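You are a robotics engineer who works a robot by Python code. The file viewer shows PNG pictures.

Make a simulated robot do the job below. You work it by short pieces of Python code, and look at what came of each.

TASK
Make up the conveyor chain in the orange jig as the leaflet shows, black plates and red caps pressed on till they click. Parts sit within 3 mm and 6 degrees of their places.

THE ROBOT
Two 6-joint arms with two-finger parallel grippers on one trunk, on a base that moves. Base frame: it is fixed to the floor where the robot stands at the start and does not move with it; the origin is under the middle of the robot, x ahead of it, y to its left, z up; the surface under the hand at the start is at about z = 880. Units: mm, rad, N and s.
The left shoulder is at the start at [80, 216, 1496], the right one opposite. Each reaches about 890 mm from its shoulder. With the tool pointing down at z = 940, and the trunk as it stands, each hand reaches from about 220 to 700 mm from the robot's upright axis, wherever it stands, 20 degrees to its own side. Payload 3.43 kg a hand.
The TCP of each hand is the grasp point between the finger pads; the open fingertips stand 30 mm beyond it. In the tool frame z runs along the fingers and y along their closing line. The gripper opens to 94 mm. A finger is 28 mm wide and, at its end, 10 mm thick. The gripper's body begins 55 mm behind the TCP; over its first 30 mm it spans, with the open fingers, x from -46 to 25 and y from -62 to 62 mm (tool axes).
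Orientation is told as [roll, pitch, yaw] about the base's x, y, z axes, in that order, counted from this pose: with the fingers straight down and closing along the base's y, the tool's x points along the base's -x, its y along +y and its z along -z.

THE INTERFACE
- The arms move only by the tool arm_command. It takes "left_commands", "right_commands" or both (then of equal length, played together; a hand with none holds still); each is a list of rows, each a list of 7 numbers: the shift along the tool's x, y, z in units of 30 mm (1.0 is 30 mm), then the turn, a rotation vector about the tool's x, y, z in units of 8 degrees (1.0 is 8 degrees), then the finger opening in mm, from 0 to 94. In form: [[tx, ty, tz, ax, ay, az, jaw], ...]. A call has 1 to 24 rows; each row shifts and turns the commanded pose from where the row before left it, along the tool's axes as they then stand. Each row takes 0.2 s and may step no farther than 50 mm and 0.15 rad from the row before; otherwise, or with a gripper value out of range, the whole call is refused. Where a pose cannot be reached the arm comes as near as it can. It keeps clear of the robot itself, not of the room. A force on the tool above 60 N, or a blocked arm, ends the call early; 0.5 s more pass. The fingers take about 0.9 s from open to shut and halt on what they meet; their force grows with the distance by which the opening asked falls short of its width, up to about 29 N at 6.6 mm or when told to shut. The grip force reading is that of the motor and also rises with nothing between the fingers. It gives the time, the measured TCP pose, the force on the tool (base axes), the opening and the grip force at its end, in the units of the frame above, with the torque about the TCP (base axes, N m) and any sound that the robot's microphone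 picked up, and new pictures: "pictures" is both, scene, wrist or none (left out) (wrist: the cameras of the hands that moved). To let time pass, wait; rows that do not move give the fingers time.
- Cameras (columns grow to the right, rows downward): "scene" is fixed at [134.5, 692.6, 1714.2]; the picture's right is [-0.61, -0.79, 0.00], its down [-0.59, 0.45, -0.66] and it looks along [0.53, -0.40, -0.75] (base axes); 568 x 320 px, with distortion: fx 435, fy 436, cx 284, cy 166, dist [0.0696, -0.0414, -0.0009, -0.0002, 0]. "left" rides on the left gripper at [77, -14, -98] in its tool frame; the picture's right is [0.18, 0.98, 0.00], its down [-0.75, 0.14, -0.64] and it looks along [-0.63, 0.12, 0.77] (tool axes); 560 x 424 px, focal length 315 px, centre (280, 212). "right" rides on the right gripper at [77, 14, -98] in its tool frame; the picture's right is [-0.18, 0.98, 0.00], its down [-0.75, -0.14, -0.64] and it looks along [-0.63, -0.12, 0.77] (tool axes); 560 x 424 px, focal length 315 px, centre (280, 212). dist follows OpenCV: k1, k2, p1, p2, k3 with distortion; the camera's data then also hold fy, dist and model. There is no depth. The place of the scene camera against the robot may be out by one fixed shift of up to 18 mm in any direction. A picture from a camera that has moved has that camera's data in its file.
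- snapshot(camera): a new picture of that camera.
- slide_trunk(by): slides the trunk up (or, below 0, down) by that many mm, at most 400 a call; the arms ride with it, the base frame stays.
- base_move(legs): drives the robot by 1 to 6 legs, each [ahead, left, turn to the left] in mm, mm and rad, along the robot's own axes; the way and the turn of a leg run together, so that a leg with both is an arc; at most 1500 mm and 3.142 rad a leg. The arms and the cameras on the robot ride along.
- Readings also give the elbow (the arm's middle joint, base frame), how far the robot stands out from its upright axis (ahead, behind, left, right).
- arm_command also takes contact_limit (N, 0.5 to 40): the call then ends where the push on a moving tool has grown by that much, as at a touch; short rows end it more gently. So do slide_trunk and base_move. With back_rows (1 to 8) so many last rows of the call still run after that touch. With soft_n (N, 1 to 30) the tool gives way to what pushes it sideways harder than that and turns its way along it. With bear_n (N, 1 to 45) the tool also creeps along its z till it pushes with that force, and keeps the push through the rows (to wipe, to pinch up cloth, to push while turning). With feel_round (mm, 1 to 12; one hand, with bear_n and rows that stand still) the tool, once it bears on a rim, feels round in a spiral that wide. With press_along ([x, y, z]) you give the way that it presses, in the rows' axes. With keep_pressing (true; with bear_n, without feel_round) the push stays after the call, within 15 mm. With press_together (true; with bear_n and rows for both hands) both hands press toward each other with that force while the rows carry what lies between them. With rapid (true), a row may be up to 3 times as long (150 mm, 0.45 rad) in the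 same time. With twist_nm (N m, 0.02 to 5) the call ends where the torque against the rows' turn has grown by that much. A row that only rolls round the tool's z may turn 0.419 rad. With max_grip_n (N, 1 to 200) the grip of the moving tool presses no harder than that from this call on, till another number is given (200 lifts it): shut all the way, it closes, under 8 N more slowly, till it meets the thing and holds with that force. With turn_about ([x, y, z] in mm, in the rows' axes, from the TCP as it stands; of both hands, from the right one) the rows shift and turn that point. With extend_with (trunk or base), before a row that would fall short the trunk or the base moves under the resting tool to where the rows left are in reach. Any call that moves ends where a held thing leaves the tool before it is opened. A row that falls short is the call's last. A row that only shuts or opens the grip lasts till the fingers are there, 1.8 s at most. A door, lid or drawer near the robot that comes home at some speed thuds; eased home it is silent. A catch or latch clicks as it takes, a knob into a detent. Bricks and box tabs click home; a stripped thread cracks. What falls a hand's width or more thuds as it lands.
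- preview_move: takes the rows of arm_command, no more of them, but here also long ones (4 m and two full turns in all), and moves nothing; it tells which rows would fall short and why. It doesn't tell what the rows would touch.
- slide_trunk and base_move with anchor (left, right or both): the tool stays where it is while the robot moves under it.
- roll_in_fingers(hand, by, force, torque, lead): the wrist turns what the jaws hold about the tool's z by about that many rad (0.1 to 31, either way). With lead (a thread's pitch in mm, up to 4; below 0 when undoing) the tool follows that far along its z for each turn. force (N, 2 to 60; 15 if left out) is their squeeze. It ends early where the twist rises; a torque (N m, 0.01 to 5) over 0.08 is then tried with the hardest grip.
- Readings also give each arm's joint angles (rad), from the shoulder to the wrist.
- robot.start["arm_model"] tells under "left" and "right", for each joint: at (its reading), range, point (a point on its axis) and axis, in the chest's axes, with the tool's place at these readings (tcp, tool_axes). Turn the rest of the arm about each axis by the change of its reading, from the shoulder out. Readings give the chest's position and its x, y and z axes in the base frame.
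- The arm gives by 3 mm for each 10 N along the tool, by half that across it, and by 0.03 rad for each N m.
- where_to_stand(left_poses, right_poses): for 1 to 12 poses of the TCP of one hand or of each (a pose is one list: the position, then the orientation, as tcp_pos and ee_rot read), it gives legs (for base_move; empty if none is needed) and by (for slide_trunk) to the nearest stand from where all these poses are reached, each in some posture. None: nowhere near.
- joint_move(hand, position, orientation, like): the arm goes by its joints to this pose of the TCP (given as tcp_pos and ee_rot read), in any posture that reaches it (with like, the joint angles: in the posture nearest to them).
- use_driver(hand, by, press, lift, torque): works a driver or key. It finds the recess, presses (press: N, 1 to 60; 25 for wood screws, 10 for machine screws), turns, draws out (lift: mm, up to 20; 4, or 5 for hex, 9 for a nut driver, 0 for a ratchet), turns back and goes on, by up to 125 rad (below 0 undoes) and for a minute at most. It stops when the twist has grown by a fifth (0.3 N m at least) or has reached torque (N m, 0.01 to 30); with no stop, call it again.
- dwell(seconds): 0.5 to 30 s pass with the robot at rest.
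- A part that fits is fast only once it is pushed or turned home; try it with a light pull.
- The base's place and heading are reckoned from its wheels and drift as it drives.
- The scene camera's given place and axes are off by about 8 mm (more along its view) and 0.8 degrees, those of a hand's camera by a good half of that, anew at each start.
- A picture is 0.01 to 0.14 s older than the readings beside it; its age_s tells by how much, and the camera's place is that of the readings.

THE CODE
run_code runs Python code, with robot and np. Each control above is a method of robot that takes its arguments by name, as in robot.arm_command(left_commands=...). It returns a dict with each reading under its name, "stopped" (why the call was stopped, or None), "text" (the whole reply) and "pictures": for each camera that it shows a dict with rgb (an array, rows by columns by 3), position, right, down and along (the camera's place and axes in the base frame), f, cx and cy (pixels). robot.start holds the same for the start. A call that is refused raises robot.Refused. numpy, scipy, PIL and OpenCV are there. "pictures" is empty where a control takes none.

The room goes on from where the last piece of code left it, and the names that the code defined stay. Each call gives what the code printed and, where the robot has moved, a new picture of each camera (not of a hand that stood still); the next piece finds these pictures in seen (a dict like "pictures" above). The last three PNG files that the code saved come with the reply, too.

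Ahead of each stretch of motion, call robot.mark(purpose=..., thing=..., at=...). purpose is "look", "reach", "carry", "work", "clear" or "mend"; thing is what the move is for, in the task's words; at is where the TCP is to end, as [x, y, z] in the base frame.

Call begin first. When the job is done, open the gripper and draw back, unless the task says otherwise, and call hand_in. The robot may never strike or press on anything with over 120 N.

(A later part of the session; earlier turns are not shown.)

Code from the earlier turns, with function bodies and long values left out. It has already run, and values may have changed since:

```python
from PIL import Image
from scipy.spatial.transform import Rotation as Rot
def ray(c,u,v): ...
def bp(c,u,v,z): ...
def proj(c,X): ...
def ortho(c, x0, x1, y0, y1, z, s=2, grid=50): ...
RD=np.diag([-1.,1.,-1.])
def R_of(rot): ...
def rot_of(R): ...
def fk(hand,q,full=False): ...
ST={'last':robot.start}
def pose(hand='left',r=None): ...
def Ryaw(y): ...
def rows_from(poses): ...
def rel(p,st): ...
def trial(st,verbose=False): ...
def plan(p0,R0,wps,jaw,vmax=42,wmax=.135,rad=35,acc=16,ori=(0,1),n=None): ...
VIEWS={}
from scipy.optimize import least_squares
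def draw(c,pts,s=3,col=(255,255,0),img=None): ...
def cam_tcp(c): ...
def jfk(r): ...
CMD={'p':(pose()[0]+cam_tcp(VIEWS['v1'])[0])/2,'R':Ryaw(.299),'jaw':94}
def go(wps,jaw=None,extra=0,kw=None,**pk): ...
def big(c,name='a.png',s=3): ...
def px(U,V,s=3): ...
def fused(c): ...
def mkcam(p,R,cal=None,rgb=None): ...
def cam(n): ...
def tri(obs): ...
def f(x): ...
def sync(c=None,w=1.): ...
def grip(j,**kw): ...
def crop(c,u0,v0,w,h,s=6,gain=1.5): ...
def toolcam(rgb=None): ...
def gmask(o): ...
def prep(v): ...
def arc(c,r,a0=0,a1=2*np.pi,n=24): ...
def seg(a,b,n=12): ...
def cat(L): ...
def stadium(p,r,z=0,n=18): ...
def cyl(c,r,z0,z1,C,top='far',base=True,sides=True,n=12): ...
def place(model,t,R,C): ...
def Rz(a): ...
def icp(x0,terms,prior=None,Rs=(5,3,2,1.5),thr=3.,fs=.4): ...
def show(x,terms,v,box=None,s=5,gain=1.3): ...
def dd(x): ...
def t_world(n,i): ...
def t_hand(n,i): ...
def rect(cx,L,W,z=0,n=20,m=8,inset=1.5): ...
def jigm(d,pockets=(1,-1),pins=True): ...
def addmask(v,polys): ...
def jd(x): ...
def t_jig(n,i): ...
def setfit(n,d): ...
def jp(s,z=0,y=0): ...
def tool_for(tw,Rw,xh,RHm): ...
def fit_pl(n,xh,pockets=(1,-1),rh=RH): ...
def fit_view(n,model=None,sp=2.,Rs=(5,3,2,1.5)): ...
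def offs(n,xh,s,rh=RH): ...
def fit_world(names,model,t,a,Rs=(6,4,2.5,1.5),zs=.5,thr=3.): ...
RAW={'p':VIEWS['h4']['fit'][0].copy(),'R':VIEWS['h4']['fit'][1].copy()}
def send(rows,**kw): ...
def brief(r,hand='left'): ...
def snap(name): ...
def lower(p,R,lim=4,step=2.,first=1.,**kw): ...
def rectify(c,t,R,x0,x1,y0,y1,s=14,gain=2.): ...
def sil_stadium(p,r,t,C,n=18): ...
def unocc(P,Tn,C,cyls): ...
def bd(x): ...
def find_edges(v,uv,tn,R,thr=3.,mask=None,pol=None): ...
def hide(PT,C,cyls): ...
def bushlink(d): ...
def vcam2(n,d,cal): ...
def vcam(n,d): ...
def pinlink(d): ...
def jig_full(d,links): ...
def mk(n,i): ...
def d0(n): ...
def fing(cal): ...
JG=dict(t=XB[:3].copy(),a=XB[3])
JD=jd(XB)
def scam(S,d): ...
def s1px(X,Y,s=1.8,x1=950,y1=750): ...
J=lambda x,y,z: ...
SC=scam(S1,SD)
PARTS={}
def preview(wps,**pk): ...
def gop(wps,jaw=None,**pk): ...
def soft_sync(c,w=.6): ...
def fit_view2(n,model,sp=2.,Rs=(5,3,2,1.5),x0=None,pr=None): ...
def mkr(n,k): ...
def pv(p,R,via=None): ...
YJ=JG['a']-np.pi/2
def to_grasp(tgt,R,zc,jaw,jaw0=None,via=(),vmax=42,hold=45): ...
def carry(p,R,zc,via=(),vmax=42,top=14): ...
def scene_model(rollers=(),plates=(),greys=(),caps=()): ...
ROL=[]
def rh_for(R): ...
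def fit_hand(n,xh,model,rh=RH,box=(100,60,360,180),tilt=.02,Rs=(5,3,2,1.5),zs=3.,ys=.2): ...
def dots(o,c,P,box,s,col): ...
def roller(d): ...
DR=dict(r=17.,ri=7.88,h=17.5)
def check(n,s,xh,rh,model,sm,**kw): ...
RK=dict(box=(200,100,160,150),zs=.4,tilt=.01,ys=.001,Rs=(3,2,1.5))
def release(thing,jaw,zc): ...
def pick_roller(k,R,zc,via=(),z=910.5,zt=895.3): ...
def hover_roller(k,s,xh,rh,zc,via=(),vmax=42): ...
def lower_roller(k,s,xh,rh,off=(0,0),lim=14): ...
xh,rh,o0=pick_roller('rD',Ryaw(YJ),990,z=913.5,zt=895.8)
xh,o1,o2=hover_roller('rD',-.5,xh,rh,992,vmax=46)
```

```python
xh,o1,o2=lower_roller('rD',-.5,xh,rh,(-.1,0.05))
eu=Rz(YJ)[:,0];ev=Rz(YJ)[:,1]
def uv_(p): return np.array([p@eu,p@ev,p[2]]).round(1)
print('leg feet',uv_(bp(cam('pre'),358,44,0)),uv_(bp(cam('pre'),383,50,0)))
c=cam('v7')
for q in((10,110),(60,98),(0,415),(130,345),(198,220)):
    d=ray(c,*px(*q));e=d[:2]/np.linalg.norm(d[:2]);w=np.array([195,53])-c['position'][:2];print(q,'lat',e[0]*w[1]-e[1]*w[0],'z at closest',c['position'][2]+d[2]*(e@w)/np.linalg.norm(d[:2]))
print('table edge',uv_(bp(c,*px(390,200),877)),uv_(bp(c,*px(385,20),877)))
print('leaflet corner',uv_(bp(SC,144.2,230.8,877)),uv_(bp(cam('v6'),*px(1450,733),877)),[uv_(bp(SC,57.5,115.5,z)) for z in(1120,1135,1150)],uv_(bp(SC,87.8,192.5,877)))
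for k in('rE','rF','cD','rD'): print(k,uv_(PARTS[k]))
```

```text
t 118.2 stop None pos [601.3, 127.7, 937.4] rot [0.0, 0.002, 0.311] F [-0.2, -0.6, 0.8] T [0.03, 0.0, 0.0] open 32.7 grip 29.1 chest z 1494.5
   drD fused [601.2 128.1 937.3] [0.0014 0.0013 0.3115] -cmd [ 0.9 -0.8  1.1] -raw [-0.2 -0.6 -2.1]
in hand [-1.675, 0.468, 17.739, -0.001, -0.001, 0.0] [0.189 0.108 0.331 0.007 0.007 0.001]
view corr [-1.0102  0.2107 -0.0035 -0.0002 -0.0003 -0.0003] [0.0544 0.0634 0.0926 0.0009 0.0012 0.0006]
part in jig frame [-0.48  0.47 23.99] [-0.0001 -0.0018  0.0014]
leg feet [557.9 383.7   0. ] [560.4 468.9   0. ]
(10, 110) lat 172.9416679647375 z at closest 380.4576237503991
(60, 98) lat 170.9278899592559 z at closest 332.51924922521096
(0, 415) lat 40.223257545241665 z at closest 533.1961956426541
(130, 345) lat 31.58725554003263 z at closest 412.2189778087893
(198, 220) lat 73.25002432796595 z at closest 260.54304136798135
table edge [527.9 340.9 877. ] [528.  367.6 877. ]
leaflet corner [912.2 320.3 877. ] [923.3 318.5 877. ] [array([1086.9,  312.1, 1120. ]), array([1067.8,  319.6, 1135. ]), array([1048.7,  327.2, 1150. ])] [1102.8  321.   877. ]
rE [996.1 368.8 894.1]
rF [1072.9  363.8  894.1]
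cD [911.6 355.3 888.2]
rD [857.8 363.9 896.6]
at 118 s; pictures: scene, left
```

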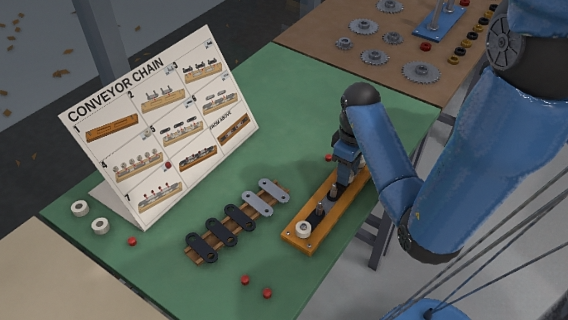

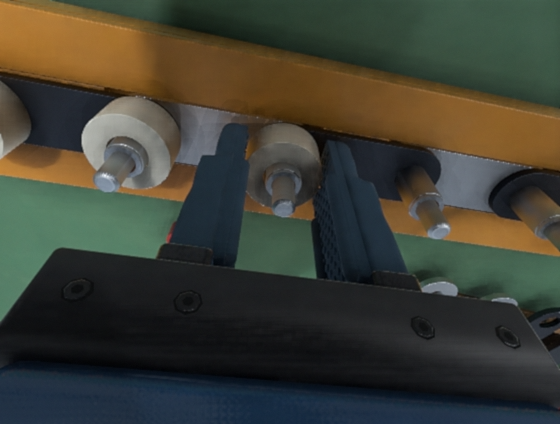

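```python
RL=Rz(YJ-np.pi/2)@Rot.from_rotvec([0,-.31,0]).as_matrix()@RD
RL2=Rz(YJ)@Rot.from_rotvec([0,-.31,0]).as_matrix()@RD
def W(u,v,z): return eu*u+ev*v+[0,0,z]
def emu(shift,L,dz=0):
    A=[(CMD['p'],CMD['R'],94),(CMD['p']*[1,1,0]+[0,0,995],CMD['R'],94)]+[(np.array(p)-[shift[0],shift[1],dz],R,94) for p,R in L]
    return robot.preview_move(left_commands=rows_from(A))['text'][:230]
rE=np.r_[PARTS['rE'][:2]-[1.5,1],916]-RL[:,2]*[22,22,0];rF=np.r_[PARTS['rF'][:2]-[1.5,1],916]-RL[:,2]*[22,22,0]
for sh in((130,82),(120,100)):
    print(sh)
    print(' rE',emu(sh,[(W(800,380,1000),RL),(rE+[0,0,70],RL)]))
    print(' rE low',emu(sh,[(W(800,380,1000),RL),(rE+[0,0,70],RL),(rE,RL)]))
    print(' rF',emu(sh,[(W(800,385,1000),RL),(W(950,385,1030),RL),(rF+[0,0,130],RL)]))
    print(' rF low',emu(sh,[(W(800,385,1000),RL),(W(950,385,1030),RL),(rF+[0,0,130],RL),(rF+[0,0,90],RL)]))
    for R_ in(RL,RL2): print(' put',emu(sh,[(W(800,380,1000),RL),(jp(.5,100),R_),(jp(.5,40),R_)]))
for R_ in(RL,RL2): print(' put1',emu((0,0),[(W(700,200,1000),RL),(jp(1.5,100),R_),(jp(1.5,40),R_)]))
pr,Rr=pose('right');print(pr)
print(robot.preview_move(right_commands=rows_from([(pr,Rr,94),(pr+[-130,-150,0],Rr,94)]))['text'])
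```

```text
(130, 82)
 rE left hand would fall short: row 2 (row 2: joint 5 at its end (1 is at the shoulder); short by 25.0 mm and 0.105 rad; another posture of the arm reaches the last pose; with extend_with the robot looks for a place from which the row
 rE low left hand would fall short: row 2 (row 2: joint 5 at its end (1 is at the shoulder); short by 25.0 mm and 0.105 rad; another posture of the arm reaches the last pose; with extend_with the robot looks for a place from which the row
 rF left hand would fall short: row 2, 3 (row 2: joint 5 at its end (1 is at the shoulder); short by 33.0 mm and 0.122 rad; another posture of the arm reaches the last pose; with extend_with the robot looks for a place from which the 
 rF low left hand would fall short: row 2, 3 (row 2: joint 5 at its end (1 is at the shoulder); short by 33.0 mm and 0.122 rad; another posture of the arm reaches the last pose; with extend_with the robot looks for a place from which the 
 put left hand would fall short: row 2, 3, 4 (row 2: joint 5 at its end (1 is at the shoulder); short by 25.0 mm and 0.105 rad; another posture of the arm reaches the last pose; with extend_with the robot looks for a place from which t
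 put left hand would fall short: row 2, 3, 4 (row 2: joint 5 at its end (1 is at the shoulder); short by 25.0 mm and 0.105 rad; another posture of the arm reaches the last pose; with extend_with the robot looks for a place from which t
(120, 100)
 rE left hand would fall short: row 2 (row 2: joint 5 at its end (1 is at the shoulder); short by 19.0 mm and 0.087 rad; another posture of the arm reaches the last pose; with extend_with the robot looks for a place from which the row
 rE low left hand would fall short: row 2 (row 2: joint 5 at its end (1 is at the shoulder); short by 19.0 mm and 0.087 rad; another posture of the arm reaches the last pose; with extend_with the robot looks for a place from which the row
 rF left hand would fall short: row 2, 3 (row 2: joint 5 at its end (1 is at the shoulder); short by 21.0 mm and 0.087 rad; another posture of the arm reaches the last pose; with extend_with the robot looks for a place from which the 
 rF low left hand would fall short: row 2, 3 (row 2: joint 5 at its end (1 is at the shoulder); short by 21.0 mm and 0.087 rad; another posture of the arm reaches the last pose; with extend_with the robot looks for a place from which the 
 put left hand would fall short: row 2, 3, 4 (row 2: joint 5 at its end (1 is at the shoulder); short by 19.0 mm and 0.087 rad; another posture of the arm reaches the last pose; with extend_with the robot looks for a place from which t
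 put left hand would fall short: row 2, 3, 4 (row 2: joint 5 at its end (1 is at the shoulder); short by 19.0 mm and 0.087 rad; another posture of the arm reaches the last pose; with extend_with the robot looks for a place from which t
 put1 every row is in reach
 put1 every row is in reach
[ 525.  -275.2  999.3]
every row is in reach
at 118 s; pictures: scene
```

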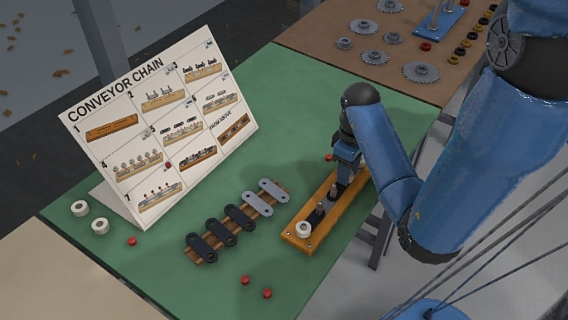

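```python
def ik(p,R,chest,q0):
    idx=[0,1,3,4,5,6];q=np.array(q0,float)
    def f(z):
        q[idx]=z;T,A=fk('left',q);return np.r_[(T+chest-p)/200,Rot.from_matrix(A.T@R).as_rotvec()]
    s=least_squares(f,q[idx],method='lm');q[idx]=s.x;return q.copy(),np.abs(s.fun).max()*200
def margins(A,chest,q0=None):
    q=np.array(ST['last']['left_joint angles']) if q0 is None else q0;out=[]
    for p,R,_ in A:
        q,e=ik(p,R,np.array(chest,float),q);out.append(np.r_[p,q[[0,1,3,4,5,6]],e])
    return np.array(out)
ch2=np.array([194+125,54+92,1495.])
print(emu((125,92),[(jp(.5,100),RL2),(jp(.5,40),RL2)]))
for nm,L in dict(rE=[(W(800,385,z),RL) for z in(960,975,990)]+[(W(900,380,985),RL),(rE+[0,0,60],RL),(rE,RL)],
                 rF=[(W(900,385,1000),RL),(W(950,385,1020),RL),(W(1000,380,1040),RL),(rF+[0,0,140],RL),(rF+[0,0,110],RL),(rF+[0,0,90],RL)]).items():
    print(nm);print(margins([(p,R,0) for p,R in L],ch2).round(2))
```

```text
every row is in reach
rE
[[644.52 610.59 960.     0.94   0.07   1.67   0.27  -1.92  -2.13   0.  ]
 [644.52 610.59 975.     0.94   0.08   1.71   0.27  -1.96  -2.12   0.  ]
 [644.52 610.59 990.     0.94   0.08   1.75   0.28  -2.01  -2.1    0.  ]
 [741.28 636.32 985.     0.8    0.31   1.43   0.29  -1.88  -1.99   0.  ]
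 [832.68 660.37 976.     0.71   0.59   0.97   0.29  -1.67  -1.96   0.  ]
 [832.68 660.37 916.     0.71   0.66   0.63   0.29  -1.43  -2.03   0.  ]]
rF
[[ 739.76  641.08 1000.      0.81    0.32    1.47    0.29   -1.93   -1.99    0.  ]
 [ 787.37  656.33 1020.      0.76    0.46    1.32    0.29   -1.9    -1.95    0.  ]
 [ 836.52  666.81 1040.      0.72    0.6     1.14    0.3    -1.86   -1.91    0.  ]
 [ 907.32  679.01 1056.      0.66    0.87    0.7     0.29   -1.67   -1.9     0.  ]
 [ 907.32  679.01 1026.      0.66    0.91    0.53    0.29   -1.54   -1.94    0.  ]
 [ 907.32  679.01 1006.      0.66    1.02    0.22    0.3    -1.36   -2.      0.08]]
at 118 s; pictures: scene
```

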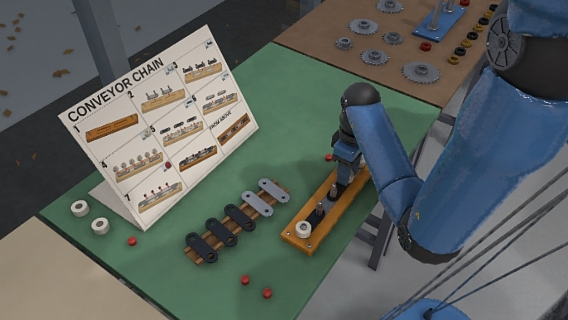

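```python
release('roller',48,985);ROL.append(-.5)
sh=np.array([125,92,0.]);p=CMD['p'].copy()
robot.mark(purpose='reach',thing='roller beside the leaflet',at=[float(a) for a in rE])
A=plan(CMD['p'],CMD['R'],[[p[0],p[1],992],W(700,200,988),(W(860,388,975)-sh,RL)],52,rad=25,ori=('d',50,5),vmax=44,acc=12)
A=[(a,b,48 if i<5 else 52) for i,(a,b,_) in enumerate(A)]
M=margins(A,[194,54,1495.]);print(len(A),M[:,7].min(),M[:,-1].max())
pr,Rr=pose('right');B=plan(pr,Rr,[pr+[-130,-150,0]],94,n=len(A)-1)
ra,rb=rows_from(A),rows_from(B);assert len(ra)==len(rb)<=24
t=robot.preview_move(left_commands=ra,right_commands=rb)['text'];print(t);assert 'every row' in t
r=robot.arm_command(left_commands=ra,right_commands=rb);ST['last']=r;brief(r);brief(r,'right');assert not r['stopped']
r=robot.base_move(legs=[[125,92,0]]);ST['last']=r;brief(r);print(r['robot x, y, heading'])
def resync(R):
    L=[pose(),jfk(ST['last'])];p=np.mean([a for a,_ in L],0);Q=Rot.from_matrix([b for _,b in L]).mean().as_matrix()
    CMD['p']=p;CMD['R']=Rz(Rot.from_matrix(Q@R.T).as_rotvec()[2])@R;RAW['p'],RAW['R']=CMD['p'].copy(),CMD['R'].copy()
resync(RL);CMD['jaw']=52
c=snap('s2');big(c,'p1.png',2)
```

```text
t 118.9 stop None pos [601.5, 127.7, 937.0] rot [0.0, 0.002, 0.311] F [0.1, 0.0, -0.2] T [0.02, -0.01, 0.01] open 47.9 grip 0.0 chest z 1494.5
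18 -1.9068087122342212 4.547473508864641e-13
every row is in reach
t 122.8 stop None pos [574.4, 539.1, 977.0] rot [0.002, -0.31, -1.261] F [-0.4, -0.8, 1.1] T [0.04, -0.02, 0.01] open 52.1 grip 0.0 chest z 1494.5
t 122.8 stop None pos [395.1, -425.4, 999.3] rot [0.0, 0.001, 0.002] F [-0.9, -0.5, 0.1] T [0.01, -0.01, -0.01] open 94.0 grip 0.1 chest z 1494.5
t 125.0 stop None pos [697.2, 629.4, 976.2] rot [0.001, -0.31, -1.261] F [-0.1, 0.4, 0.0] T [-0.02, 0.04, 0.0] open 52.1 grip 0.0 chest z 1494.8
[320.6, 142.3, 0.001]
   s2 fused [697.5 629.3 976.2] [ 0.0021 -0.3108 -1.2604] -cmd [-0.3  0.3  0.1] -raw [-0.3  0.3  0.1]
at 125 s; pictures: scene, right, left, p1.png
```

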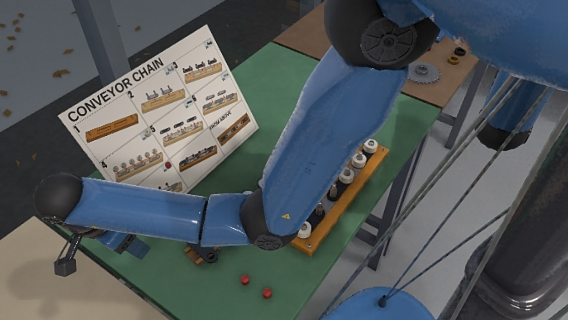

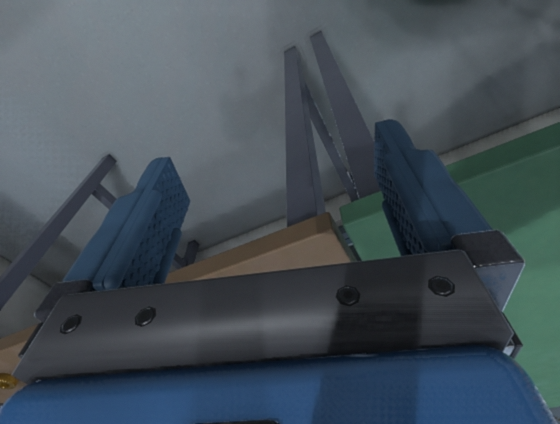

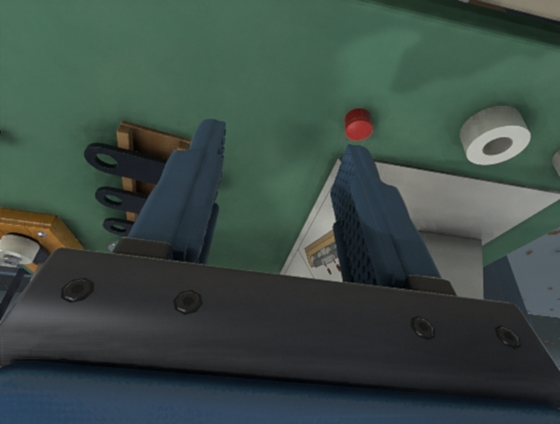

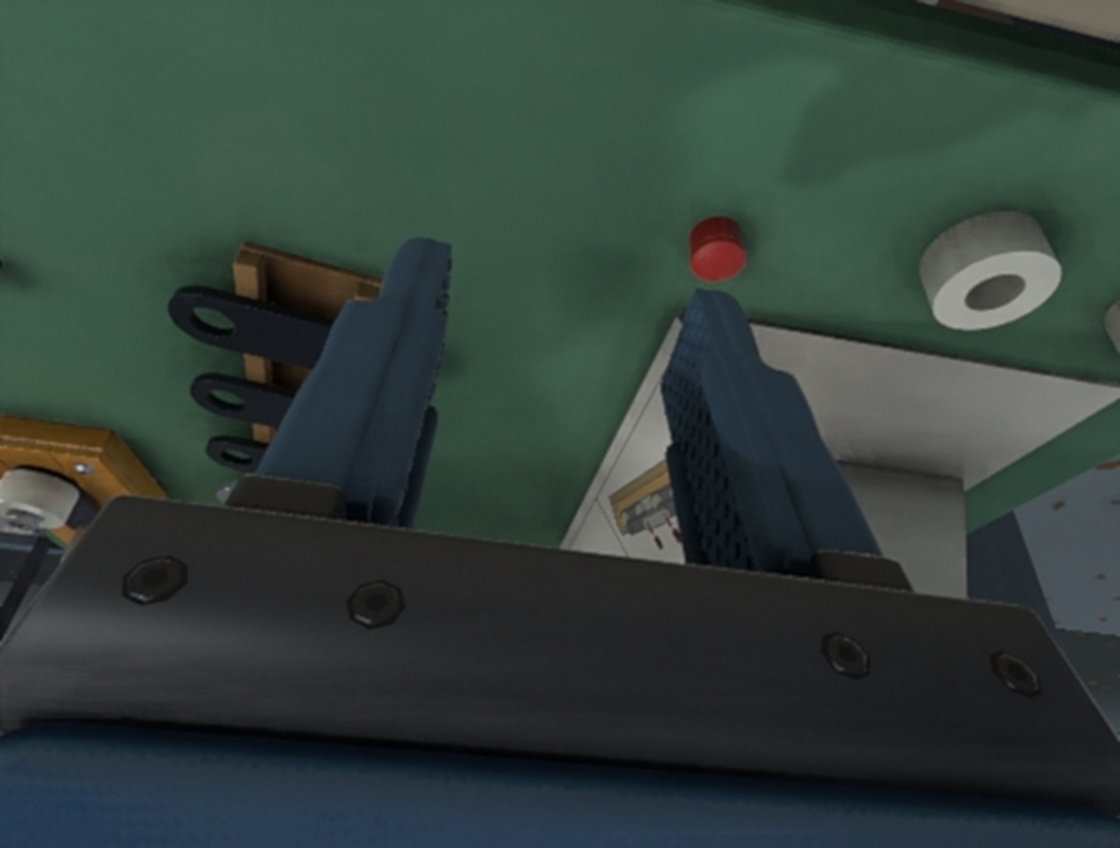

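```python
c=cam('s2')
print('base sheet edge',uv_(bp(c,*px(760,324,2),877.5)),uv_(bp(c,*px(1100,384,2),877.5)),'corner',uv_(bp(c,*px(677,318,2),877.5)))
t=bp(c,*px(995,293,2),896);print(t,uv_(t))
x=fit_world(['s2'],roller(DR),t,0,zs=.4);PARTS['rE']=x[:3];PARTS['cD2']=bp(c,*px(717,259,2),888.5);print(PARTS['cD2'])
rE=np.r_[x[:2]-RL[:2,2]*28,916];print(uv_(rE))
robot.mark(purpose='reach',thing='roller beside the leaflet',at=[float(a) for a in rE])
wps=[rE+ev*14+[0,0,55],(rE,RL)]
assert preview(wps,rad=25,vmax=26,acc=9)
r=go(wps,rad=25,vmax=26,acc=9);assert not r['stopped']
r=grip(0);assert 30<r['left_opening']<36
c=snap('grE');p,Q=fused(c);rh=rh_for(CMD['R'])
x0=np.r_[Q.T@(np.r_[PARTS['rE'][:2],896]-p),0,0,0];x0[1]=.3
xh,o=fit_hand('grE',x0,roller(DR),rh=rh,box=(200,100,160,150),zs=1,tilt=.005,ys=.001,Rs=(7,5,3,2,1.5));soft_sync(c,.4)
Image.fromarray(o).save('p1.png')
```

```text
base sheet edge [940.4 316.1 877.5] [1089.2  315.2  877.5] corner [908.9 311.7 877.5]
[833.98416364 650.39351837 896.        ] [992.6 365.1 896. ]
world [833.552 650.366 896.117  -0.038] [0.336 0.128 0.289 0.1  ]
[756.9141697  612.19552144 888.5       ]
[992.2 373.8 916. ]
t 127.4 stop None pos [830.4, 657.1, 917.9] rot [0.002, -0.31, -1.261] F [-0.1, 0.2, -0.3] T [0.04, 0.04, -0.02] open 52.1 grip 0.0 chest z 1494.5
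t 128.4 stop None pos [830.5, 657.1, 918.0] rot [0.002, -0.31, -1.261] F [-0.4, -0.1, 0.5] T [0.03, 0.0, 0.01] open 32.6 grip 28.3 chest z 1494.5
   grE fused [830.2 656.9 917.7] [ 0.0031 -0.3102 -1.2612] -cmd [-0.7 -1.6  1.7] -raw [-0.7 -1.6  1.7]
in hand [-0.275, 0.284, 23.041, 0.001, -0.001, -0.0] [0.19  0.089 0.346 0.005 0.004 0.001]
at 128 s; pictures: scene, left, p1.png
```

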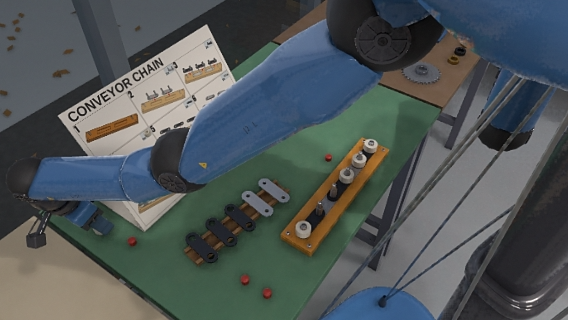

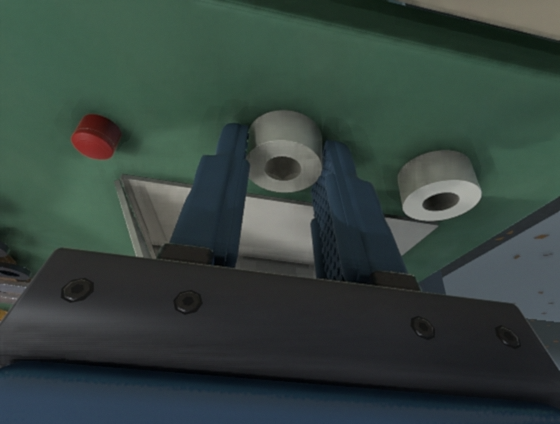

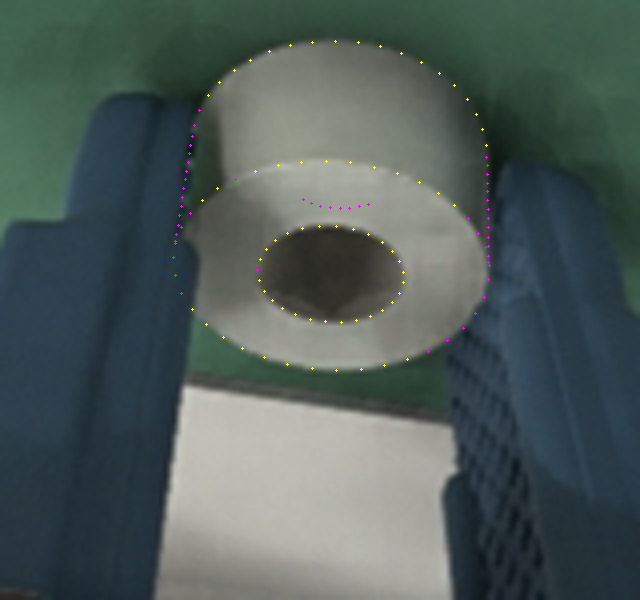

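```python
c=cam('grE');t=bp(c,440,202,896);x=fit_world(['grE'],roller(DR),t,0,zs=.4);PARTS['rF2']=x[:3];print(uv_(x[:3]))
JG1=dict(t=JG['t'].copy(),a=JG['a']);JG['t']=JG['t']+[-2,-2.5,0]
rh=rh_for(RL2);R=RL2;s=.5
p=jp(s,44+18.7+9)-R@xh[:3];q=CMD['p'].copy()
wps=[q+ev*14+[0,0,58],W(850,385,978),W(720,230,992),p+[0,0,14],(p,R)]
A=plan(CMD['p'],CMD['R'],wps,0,rad=30,ori=('d',150,30),vmax=44,acc=11);M=margins(A,ST['last']['chest position']);print(len(A),M[:,7].min(),M[:,-1].max())
assert M[:,7].min()>-2.0
robot.mark(purpose='carry',thing='roller',at=[float(a) for a in jp(s,23.6)-R@xh[:3]])
gop(wps,rad=30,ori=('d',150,30),vmax=44,acc=11)
c=snap('hrE');xh,o1=fit_hand('hrE',xh,roller(DR),rh=rh,**dict(RK,zs=1));o2=fit_view('hrE',scene_model(ROL),sp=8,Rs=(10,7,5,3,2,1.5));offs('hrE',xh,s,rh)
Image.fromarray(o2).save('p2.png')
```

```text
world [908.161 668.791 896.11   -0.11 ] [0.239 0.146 0.192 0.073]
[1068.8  360.   896.1]
21 -1.8964379340505322 4.831690603168681e-13
PREVIEW left hand would fall short: row 10, 11, 12, 13, 14, 15, 16, 17, 18, 19, 20 (row 10: the arm would meet the robot's body; short by 4.0 mm and 0.017 rad; another posture of the arm reaches the last pose; with extend_with the robot looks for a place from which the rows are in reach)
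Traceback (most recent call last):
  File "code56", line 10, in <module>
    gop(wps,rad=30,ori=('d',150,30),vmax=44,acc=11)
    ~~~^^^^^^^^^^^^^^^^^^^^^^^^^^^^^^^^^^^^^^^^^^^^
  File "code35", line 8, in gop
    assert preview(wps,**pk),'not in reach'
           ~~~~~~~^^^^^^^^^^
AssertionError: not in reach
at 128 s; pictures: scene
```

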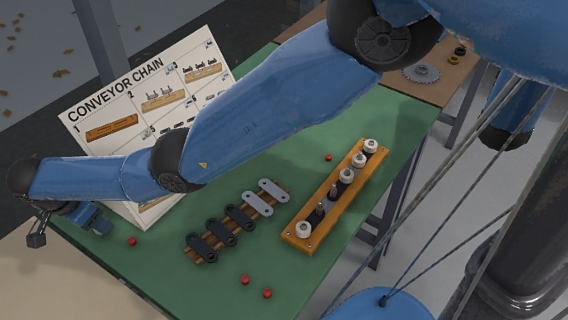

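```python
wps=[q+ev*14+[0,0,58],W(860,385,978),W(815,200,990),W(735,40,995),p+[0,0,14],(p,R)]
pk=dict(rad=45,ori=('d',150,30),vmax=44,acc=11)
A=plan(CMD['p'],CMD['R'],wps,0,**pk);M=margins(A,ST['last']['chest position']);print(len(A),M[:,7].min(),M[:,-1].max())
assert M[:,7].min()>-2.0
gop(wps,**pk)
c=snap('hrE');xh,o1=fit_hand('hrE',xh,roller(DR),rh=rh,**dict(RK,zs=1));o2=fit_view('hrE',scene_model(ROL),sp=8,Rs=(10,7,5,3,2,1.5));offs('hrE',xh,s,rh)
Image.fromarray(o2).save('p2.png')
```

```text
21 -1.8890544895472274 5.115907697472721e-13
t 132.7 stop None pos [571.8, 184.7, 988.3] rot [-0.001, -0.315, 0.311] F [0.1, 0.2, -0.2] T [-0.02, -0.01, -0.06] open 32.6 grip 28.6 chest z 1494.5
   hrE fused [572.  184.5 988.2] [-0.0008 -0.3155  0.3118] -cmd [-1.6 -1.2 -0.9] -raw [-1.9 -1.8 -0.2]
in hand [-0.269, 0.305, 23.167, -0.002, 0.012, 0.0] [0.188 0.083 0.349 0.007 0.006 0.001]
view corr [-2.8599 -0.9375 -0.4618 -0.0012  0.0001  0.0013] [0.1105 0.1153 0.1205 0.001  0.0012 0.0008]
part in jig frame [-0.66  4.72 70.25] [0.0073 0.0001 0.0036]
at 133 s; pictures: scene, left, p2.png
```

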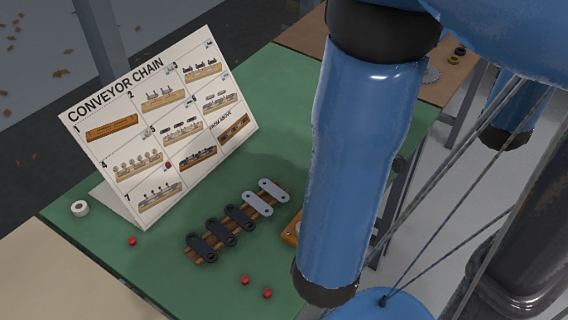

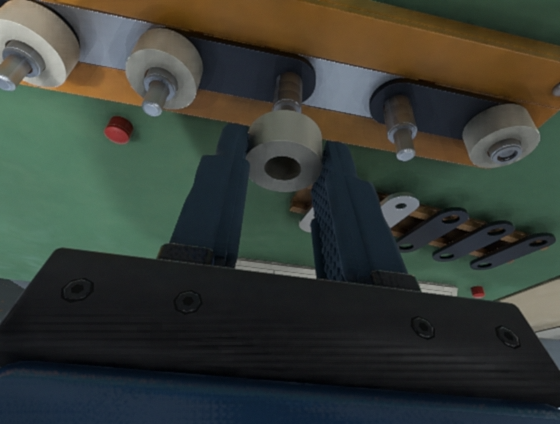

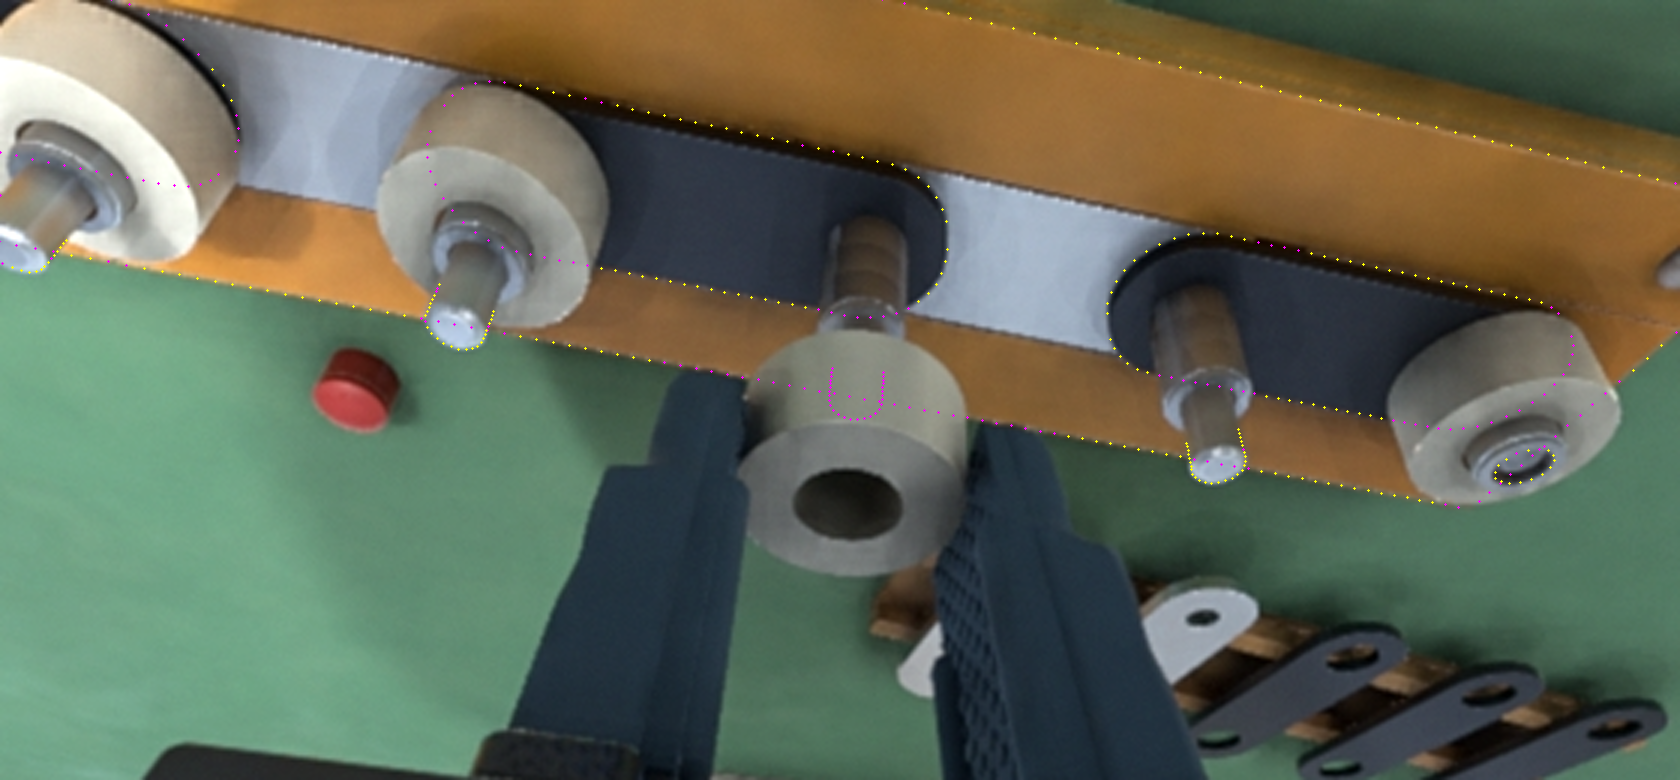

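```python
def rebase(n):
    v=VIEWS[n];p,R=fused(v);q,Q=v['fit'];JG['t']=JG['t']+(p-q);v['fit']=(p,Q)
rebase('hrE')
xh,o1,o2=lower_roller('rE',.5,xh,rh,(0,0.05));Image.fromarray(o1).save('p1.png')
```

```text
t 135.6 stop None pos [578.9, 187.8, 941.8] rot [-0.001, -0.315, 0.311] F [-0.3, 0.9, 3.5] T [0.06, 0.04, 0.0] open 32.6 grip 29.3 chest z 1494.6
   drE fused [577.6 187.1 941.7] [ 0.0003 -0.3156  0.3096] -cmd [1.2 0.5 0.9] -raw [-0.2 -0.9  0.9]
in hand [-0.36, 0.095, 23.146, -0.002, 0.011, 0.0] [0.174 0.109 0.323 0.007 0.006 0.001]
view corr [ 0.033  -0.0298 -0.7014 -0.0018 -0.0017  0.0012] [0.0654 0.0664 0.0929 0.0009 0.0013 0.0009]
part in jig frame [-0.17 -1.52 23.08] [ 0.0043 -0.0002  0.0017]
at 136 s; pictures: scene, left, p1.png
```

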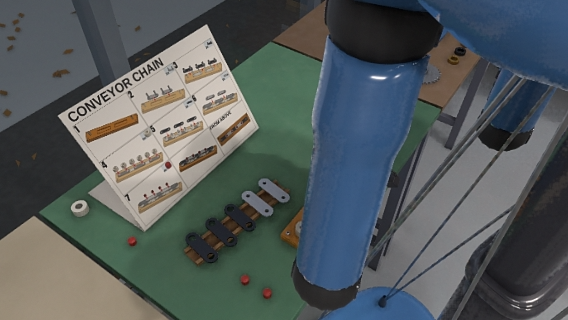

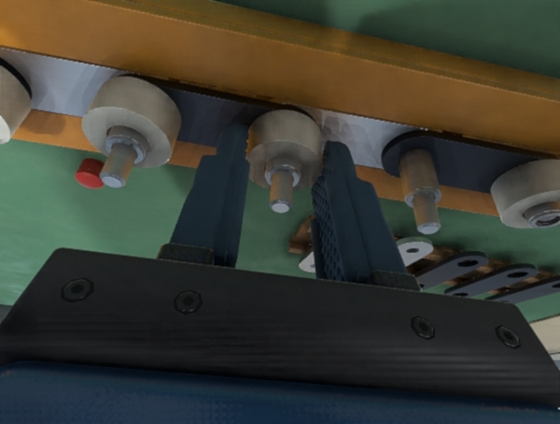

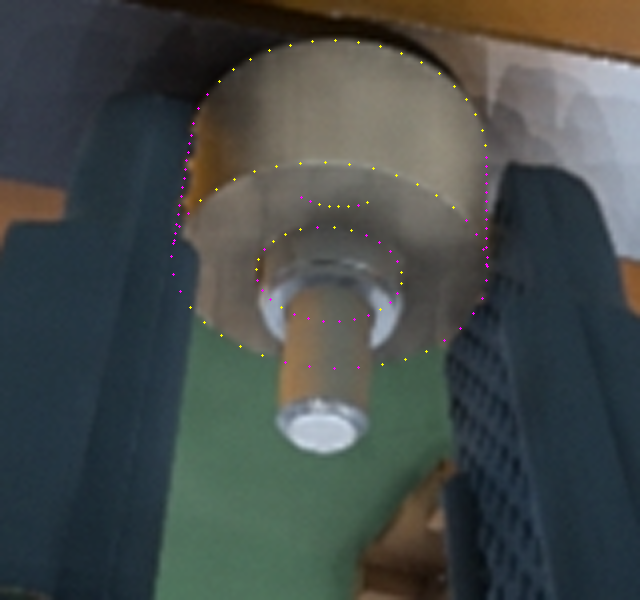

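```python
release('roller',48,985);ROL.append(.5)
rF=np.r_[PARTS['rF2'][:2]-RL[:2,2]*28,916];q=CMD['p'].copy()
robot.mark(purpose='reach',thing='last roller',at=[float(a) for a in rF])
wps=[np.r_[q[:2],997],W(735,40,995),W(815,200,990),W(865,390,985),W(965,388,1015),(rF+[0,0,118],RL)]
pk=dict(rad=40,ori=('d',70,240),vmax=46,acc=12)
A=plan(CMD['p'],CMD['R'],wps,48,**pk);M=margins(A,ST['last']['chest position']);print(len(A),M[:,7].min(),M[-1])
assert M[:,7].min()>-2.0
gop(wps,jaw=lambda a:48 if a<.1 else 52,**pk)
c=snap('s3');x=fit_world(['s3'],roller(DR),PARTS['rF2'],0,zs=.5);print(x[:3]-PARTS['rF2']);big(c,'p1.png',2)
```

```text
t 136.8 stop None pos [579.1, 187.7, 941.5] rot [0.0, -0.315, 0.309] F [0.2, 0.4, 0.9] T [0.0, 0.0, -0.04] open 47.6 grip 0.2 chest z 1494.5
25 -1.9346884023950544 [ 905.55687902  676.92582911 1034.            0.65631528    0.89637022    0.57535281    0.29104975   -1.57996997   -1.93040205    0.        ]
t 141.9 stop None pos [906.4, 678.2, 1035.6] rot [-0.001, -0.314, -1.262] F [-0.4, 0.2, -0.5] T [-0.01, 0.0, 0.01] open 51.6 grip 0.1 chest z 1494.5
   s3 fused [ 906.2  677.6 1034.8] [-0.0007 -0.3139 -1.2614] -cmd [0.6 0.7 0.8] -raw [-0.8 -0.8  0.9]
world [908.529 668.844 896.358   0.051] [0.109 0.204 0.414 0.048]
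[0.36792746 0.0526411  0.24777769]
at 142 s; pictures: scene, left, p1.png
```

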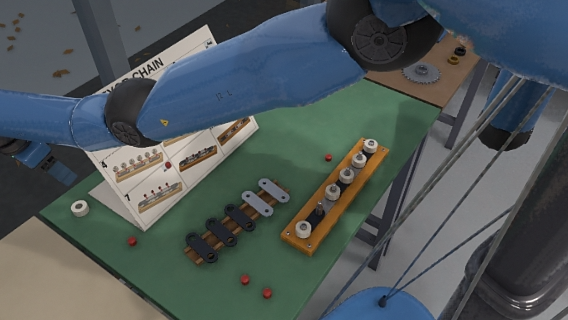

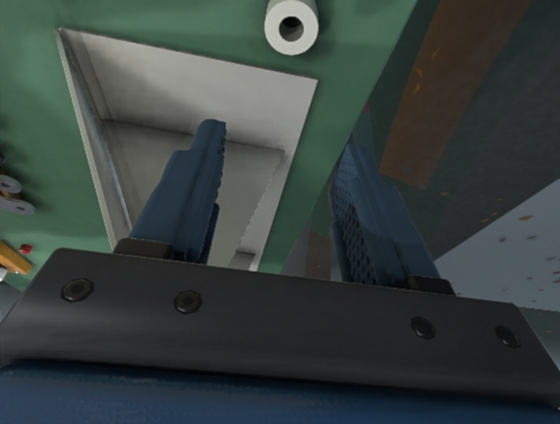

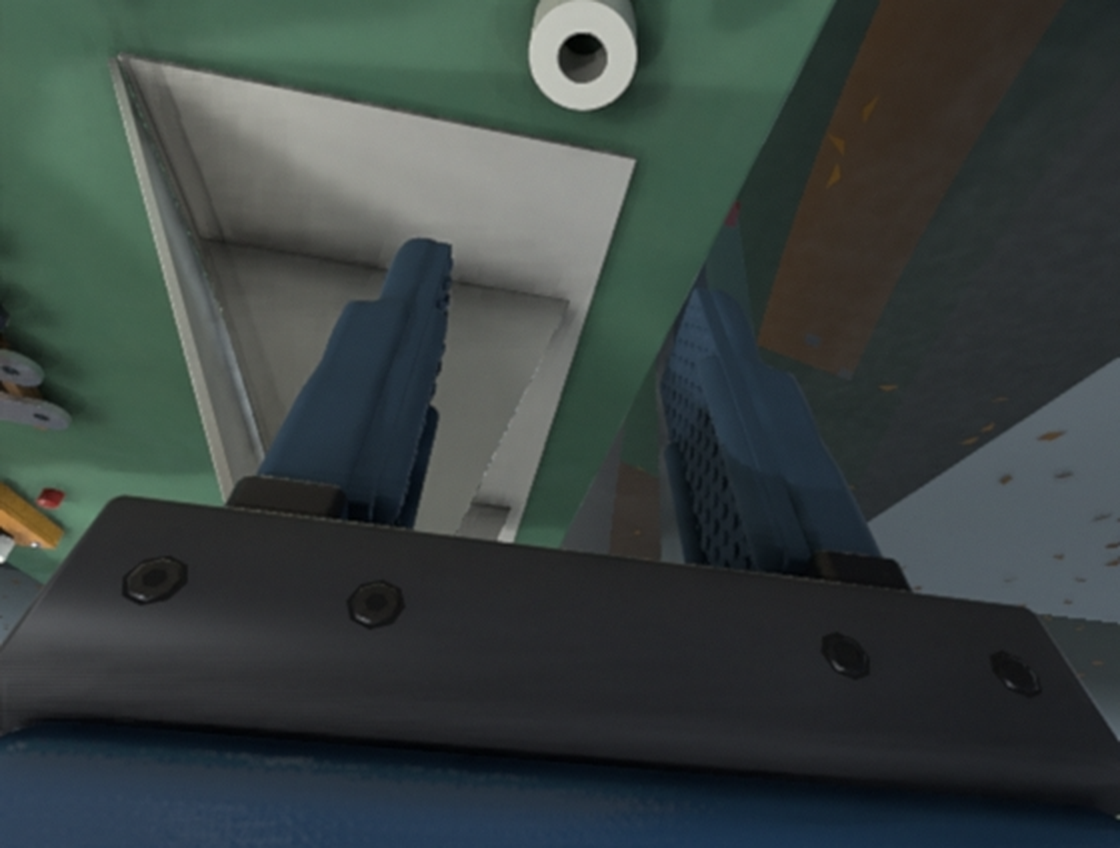

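```python
def trunk(by,**kw):
    r=robot.slide_trunk(by=by,**kw);ST['last']=r;brief(r);CMD['p']=CMD['p']+[0,0,by];RAW['p']=RAW['p']+[0,0,by];return r
r=trunk(-117);assert not r['stopped']
r=grip(0);assert 30<r['left_opening']<36
c=snap('grF');p,Q=fused(c);rh=rh_for(CMD['R'])
x0=np.r_[Q.T@(np.r_[PARTS['rF2'][:2],896]-p),0,0,0];x0[1]=.3
xh,o=fit_hand('grF',x0,roller(DR),rh=rh,box=(200,100,160,150),zs=1,tilt=.005,ys=.001,Rs=(7,5,3,2,1.5))
robot.mark(purpose='carry',thing='last roller',at=[560,250,942])
r=trunk(117);Image.fromarray(o).save('p1.png')
q=CMD['p'].copy();ch=ST['last']['chest position']
hv=JG1['t']+Rz(JG1['a'])@[1.5*JD['p'],0,44+18.7+16]-RL2@xh[:3]
wps=[W(965,390,1012),W(860,388,990),(hv+sh,RL2)];pk=dict(rad=45,ori=('d',200,5),vmax=44,acc=12)
A=plan(CMD['p'],CMD['R'],wps,0,**pk);M=margins(A,ch);print(len(A),M[:,7].min(),hv+sh,uv_(hv+sh),preview(wps,**pk))
```

```text
t 143.9 stop None pos [904.7, 679.2, 919.5] rot [0.004, -0.312, -1.261] F [-0.9, -0.8, -0.5] T [0.0, -0.01, 0.0] open 51.6 grip 0.1 chest z 1378.7
t 144.9 stop None pos [906.0, 679.1, 917.9] rot [0.002, -0.312, -1.261] F [-0.5, 0.2, 0.4] T [0.03, 0.02, -0.01] open 32.8 grip 29.4 chest z 1378.6
   grF fused [905.9 678.4 918.1] [ 0.0017 -0.3127 -1.2614] -cmd [0.3 1.5 1.1] -raw [-1.1  0.   1.1]
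in hand [-2.109, 0.372, 24.64, -0.0, 0.002, 0.0] [0.202 0.091 0.364 0.004 0.004 0.001]
t 146.9 stop None pos [906.0, 678.7, 1034.6] rot [0.002, -0.312, -1.261] F [0.4, -0.3, -0.6] T [-0.01, 0.0, -0.02] open 32.8 grip 28.8 chest z 1494.8
25 -1.9385649824584 [679.03533279 340.1316494  997.0520371 ] [750.4 116.9 997.1] True
at 147 s; pictures: scene, left, p1.png
```

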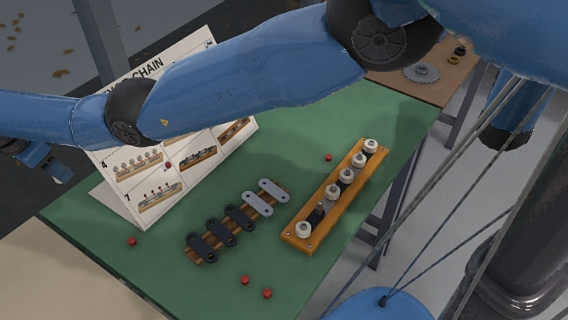

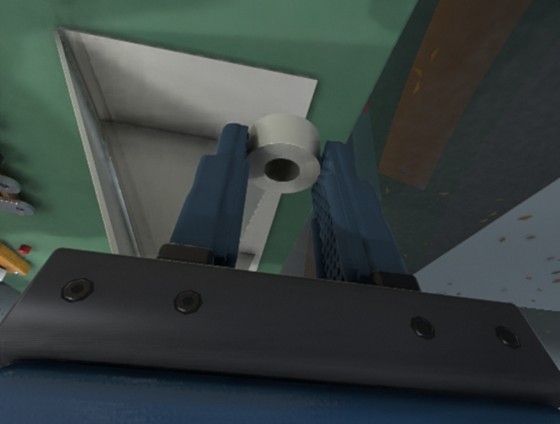

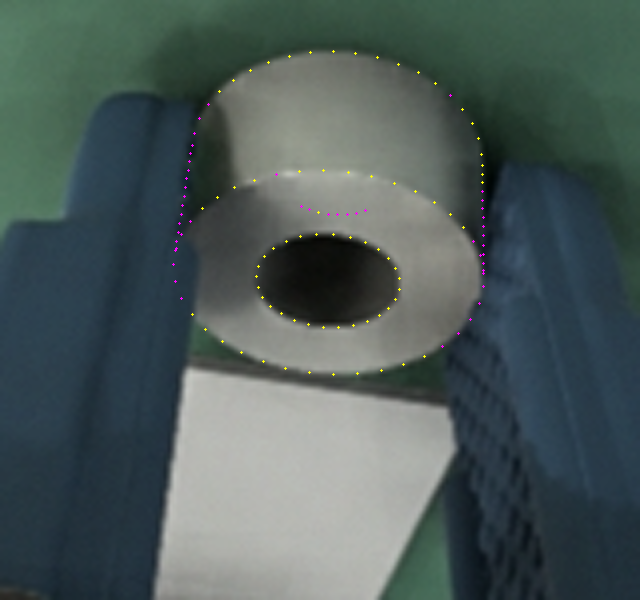

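```python
r=go(wps,**pk);assert not r['stopped']
r=robot.base_move(legs=[[-125,-92,0]]);ST['last']=r;brief(r);print(r['robot x, y, heading'])
resync(RL2);JG['t']=JG1['t'].copy();rh=rh_for(RL2);s=1.5
c=snap('hrF');xh,o1=fit_hand('hrF',xh,roller(DR),rh=rh,**dict(RK,zs=1));o2=fit_view('hrF',scene_model(ROL),sp=8,Rs=(10,7,5,3,2,1.5));offs('hrF',xh,s,rh)
Image.fromarray(o2).save('p2.png')
```

```text
t 152.0 stop None pos [680.8, 339.5, 997.2] rot [0.002, -0.316, 0.311] F [0.1, 0.0, -0.9] T [-0.01, 0.02, -0.01] open 32.8 grip 29.2 chest z 1494.9
t 153.8 stop None pos [557.9, 251.2, 995.6] rot [-0.001, -0.313, 0.312] F [1.1, 0.1, -0.4] T [-0.01, 0.02, 0.01] open 32.8 grip 28.8 chest z 1493.8
[189.2, 55.5, 0.006]
   hrF fused [557.9 251.3 995. ] [-0.0001 -0.3135  0.3119] -cmd [-0.2 -0.   0.1] -raw [-0.2 -0.   0.1]
in hand [-2.216, 0.335, 24.902, -0.004, 0.015, 0.0] [0.209 0.089 0.383 0.007 0.006 0.001]
view corr [-1.3096  1.9899 -0.2787 -0.001  -0.0016  0.0032] [0.1382 0.1194 0.1265 0.0012 0.0013 0.0008]
part in jig frame [ 4.06 -4.31 76.22] [ 0.0099 -0.002   0.0064]
at 154 s; pictures: scene, right, left, p2.png
```

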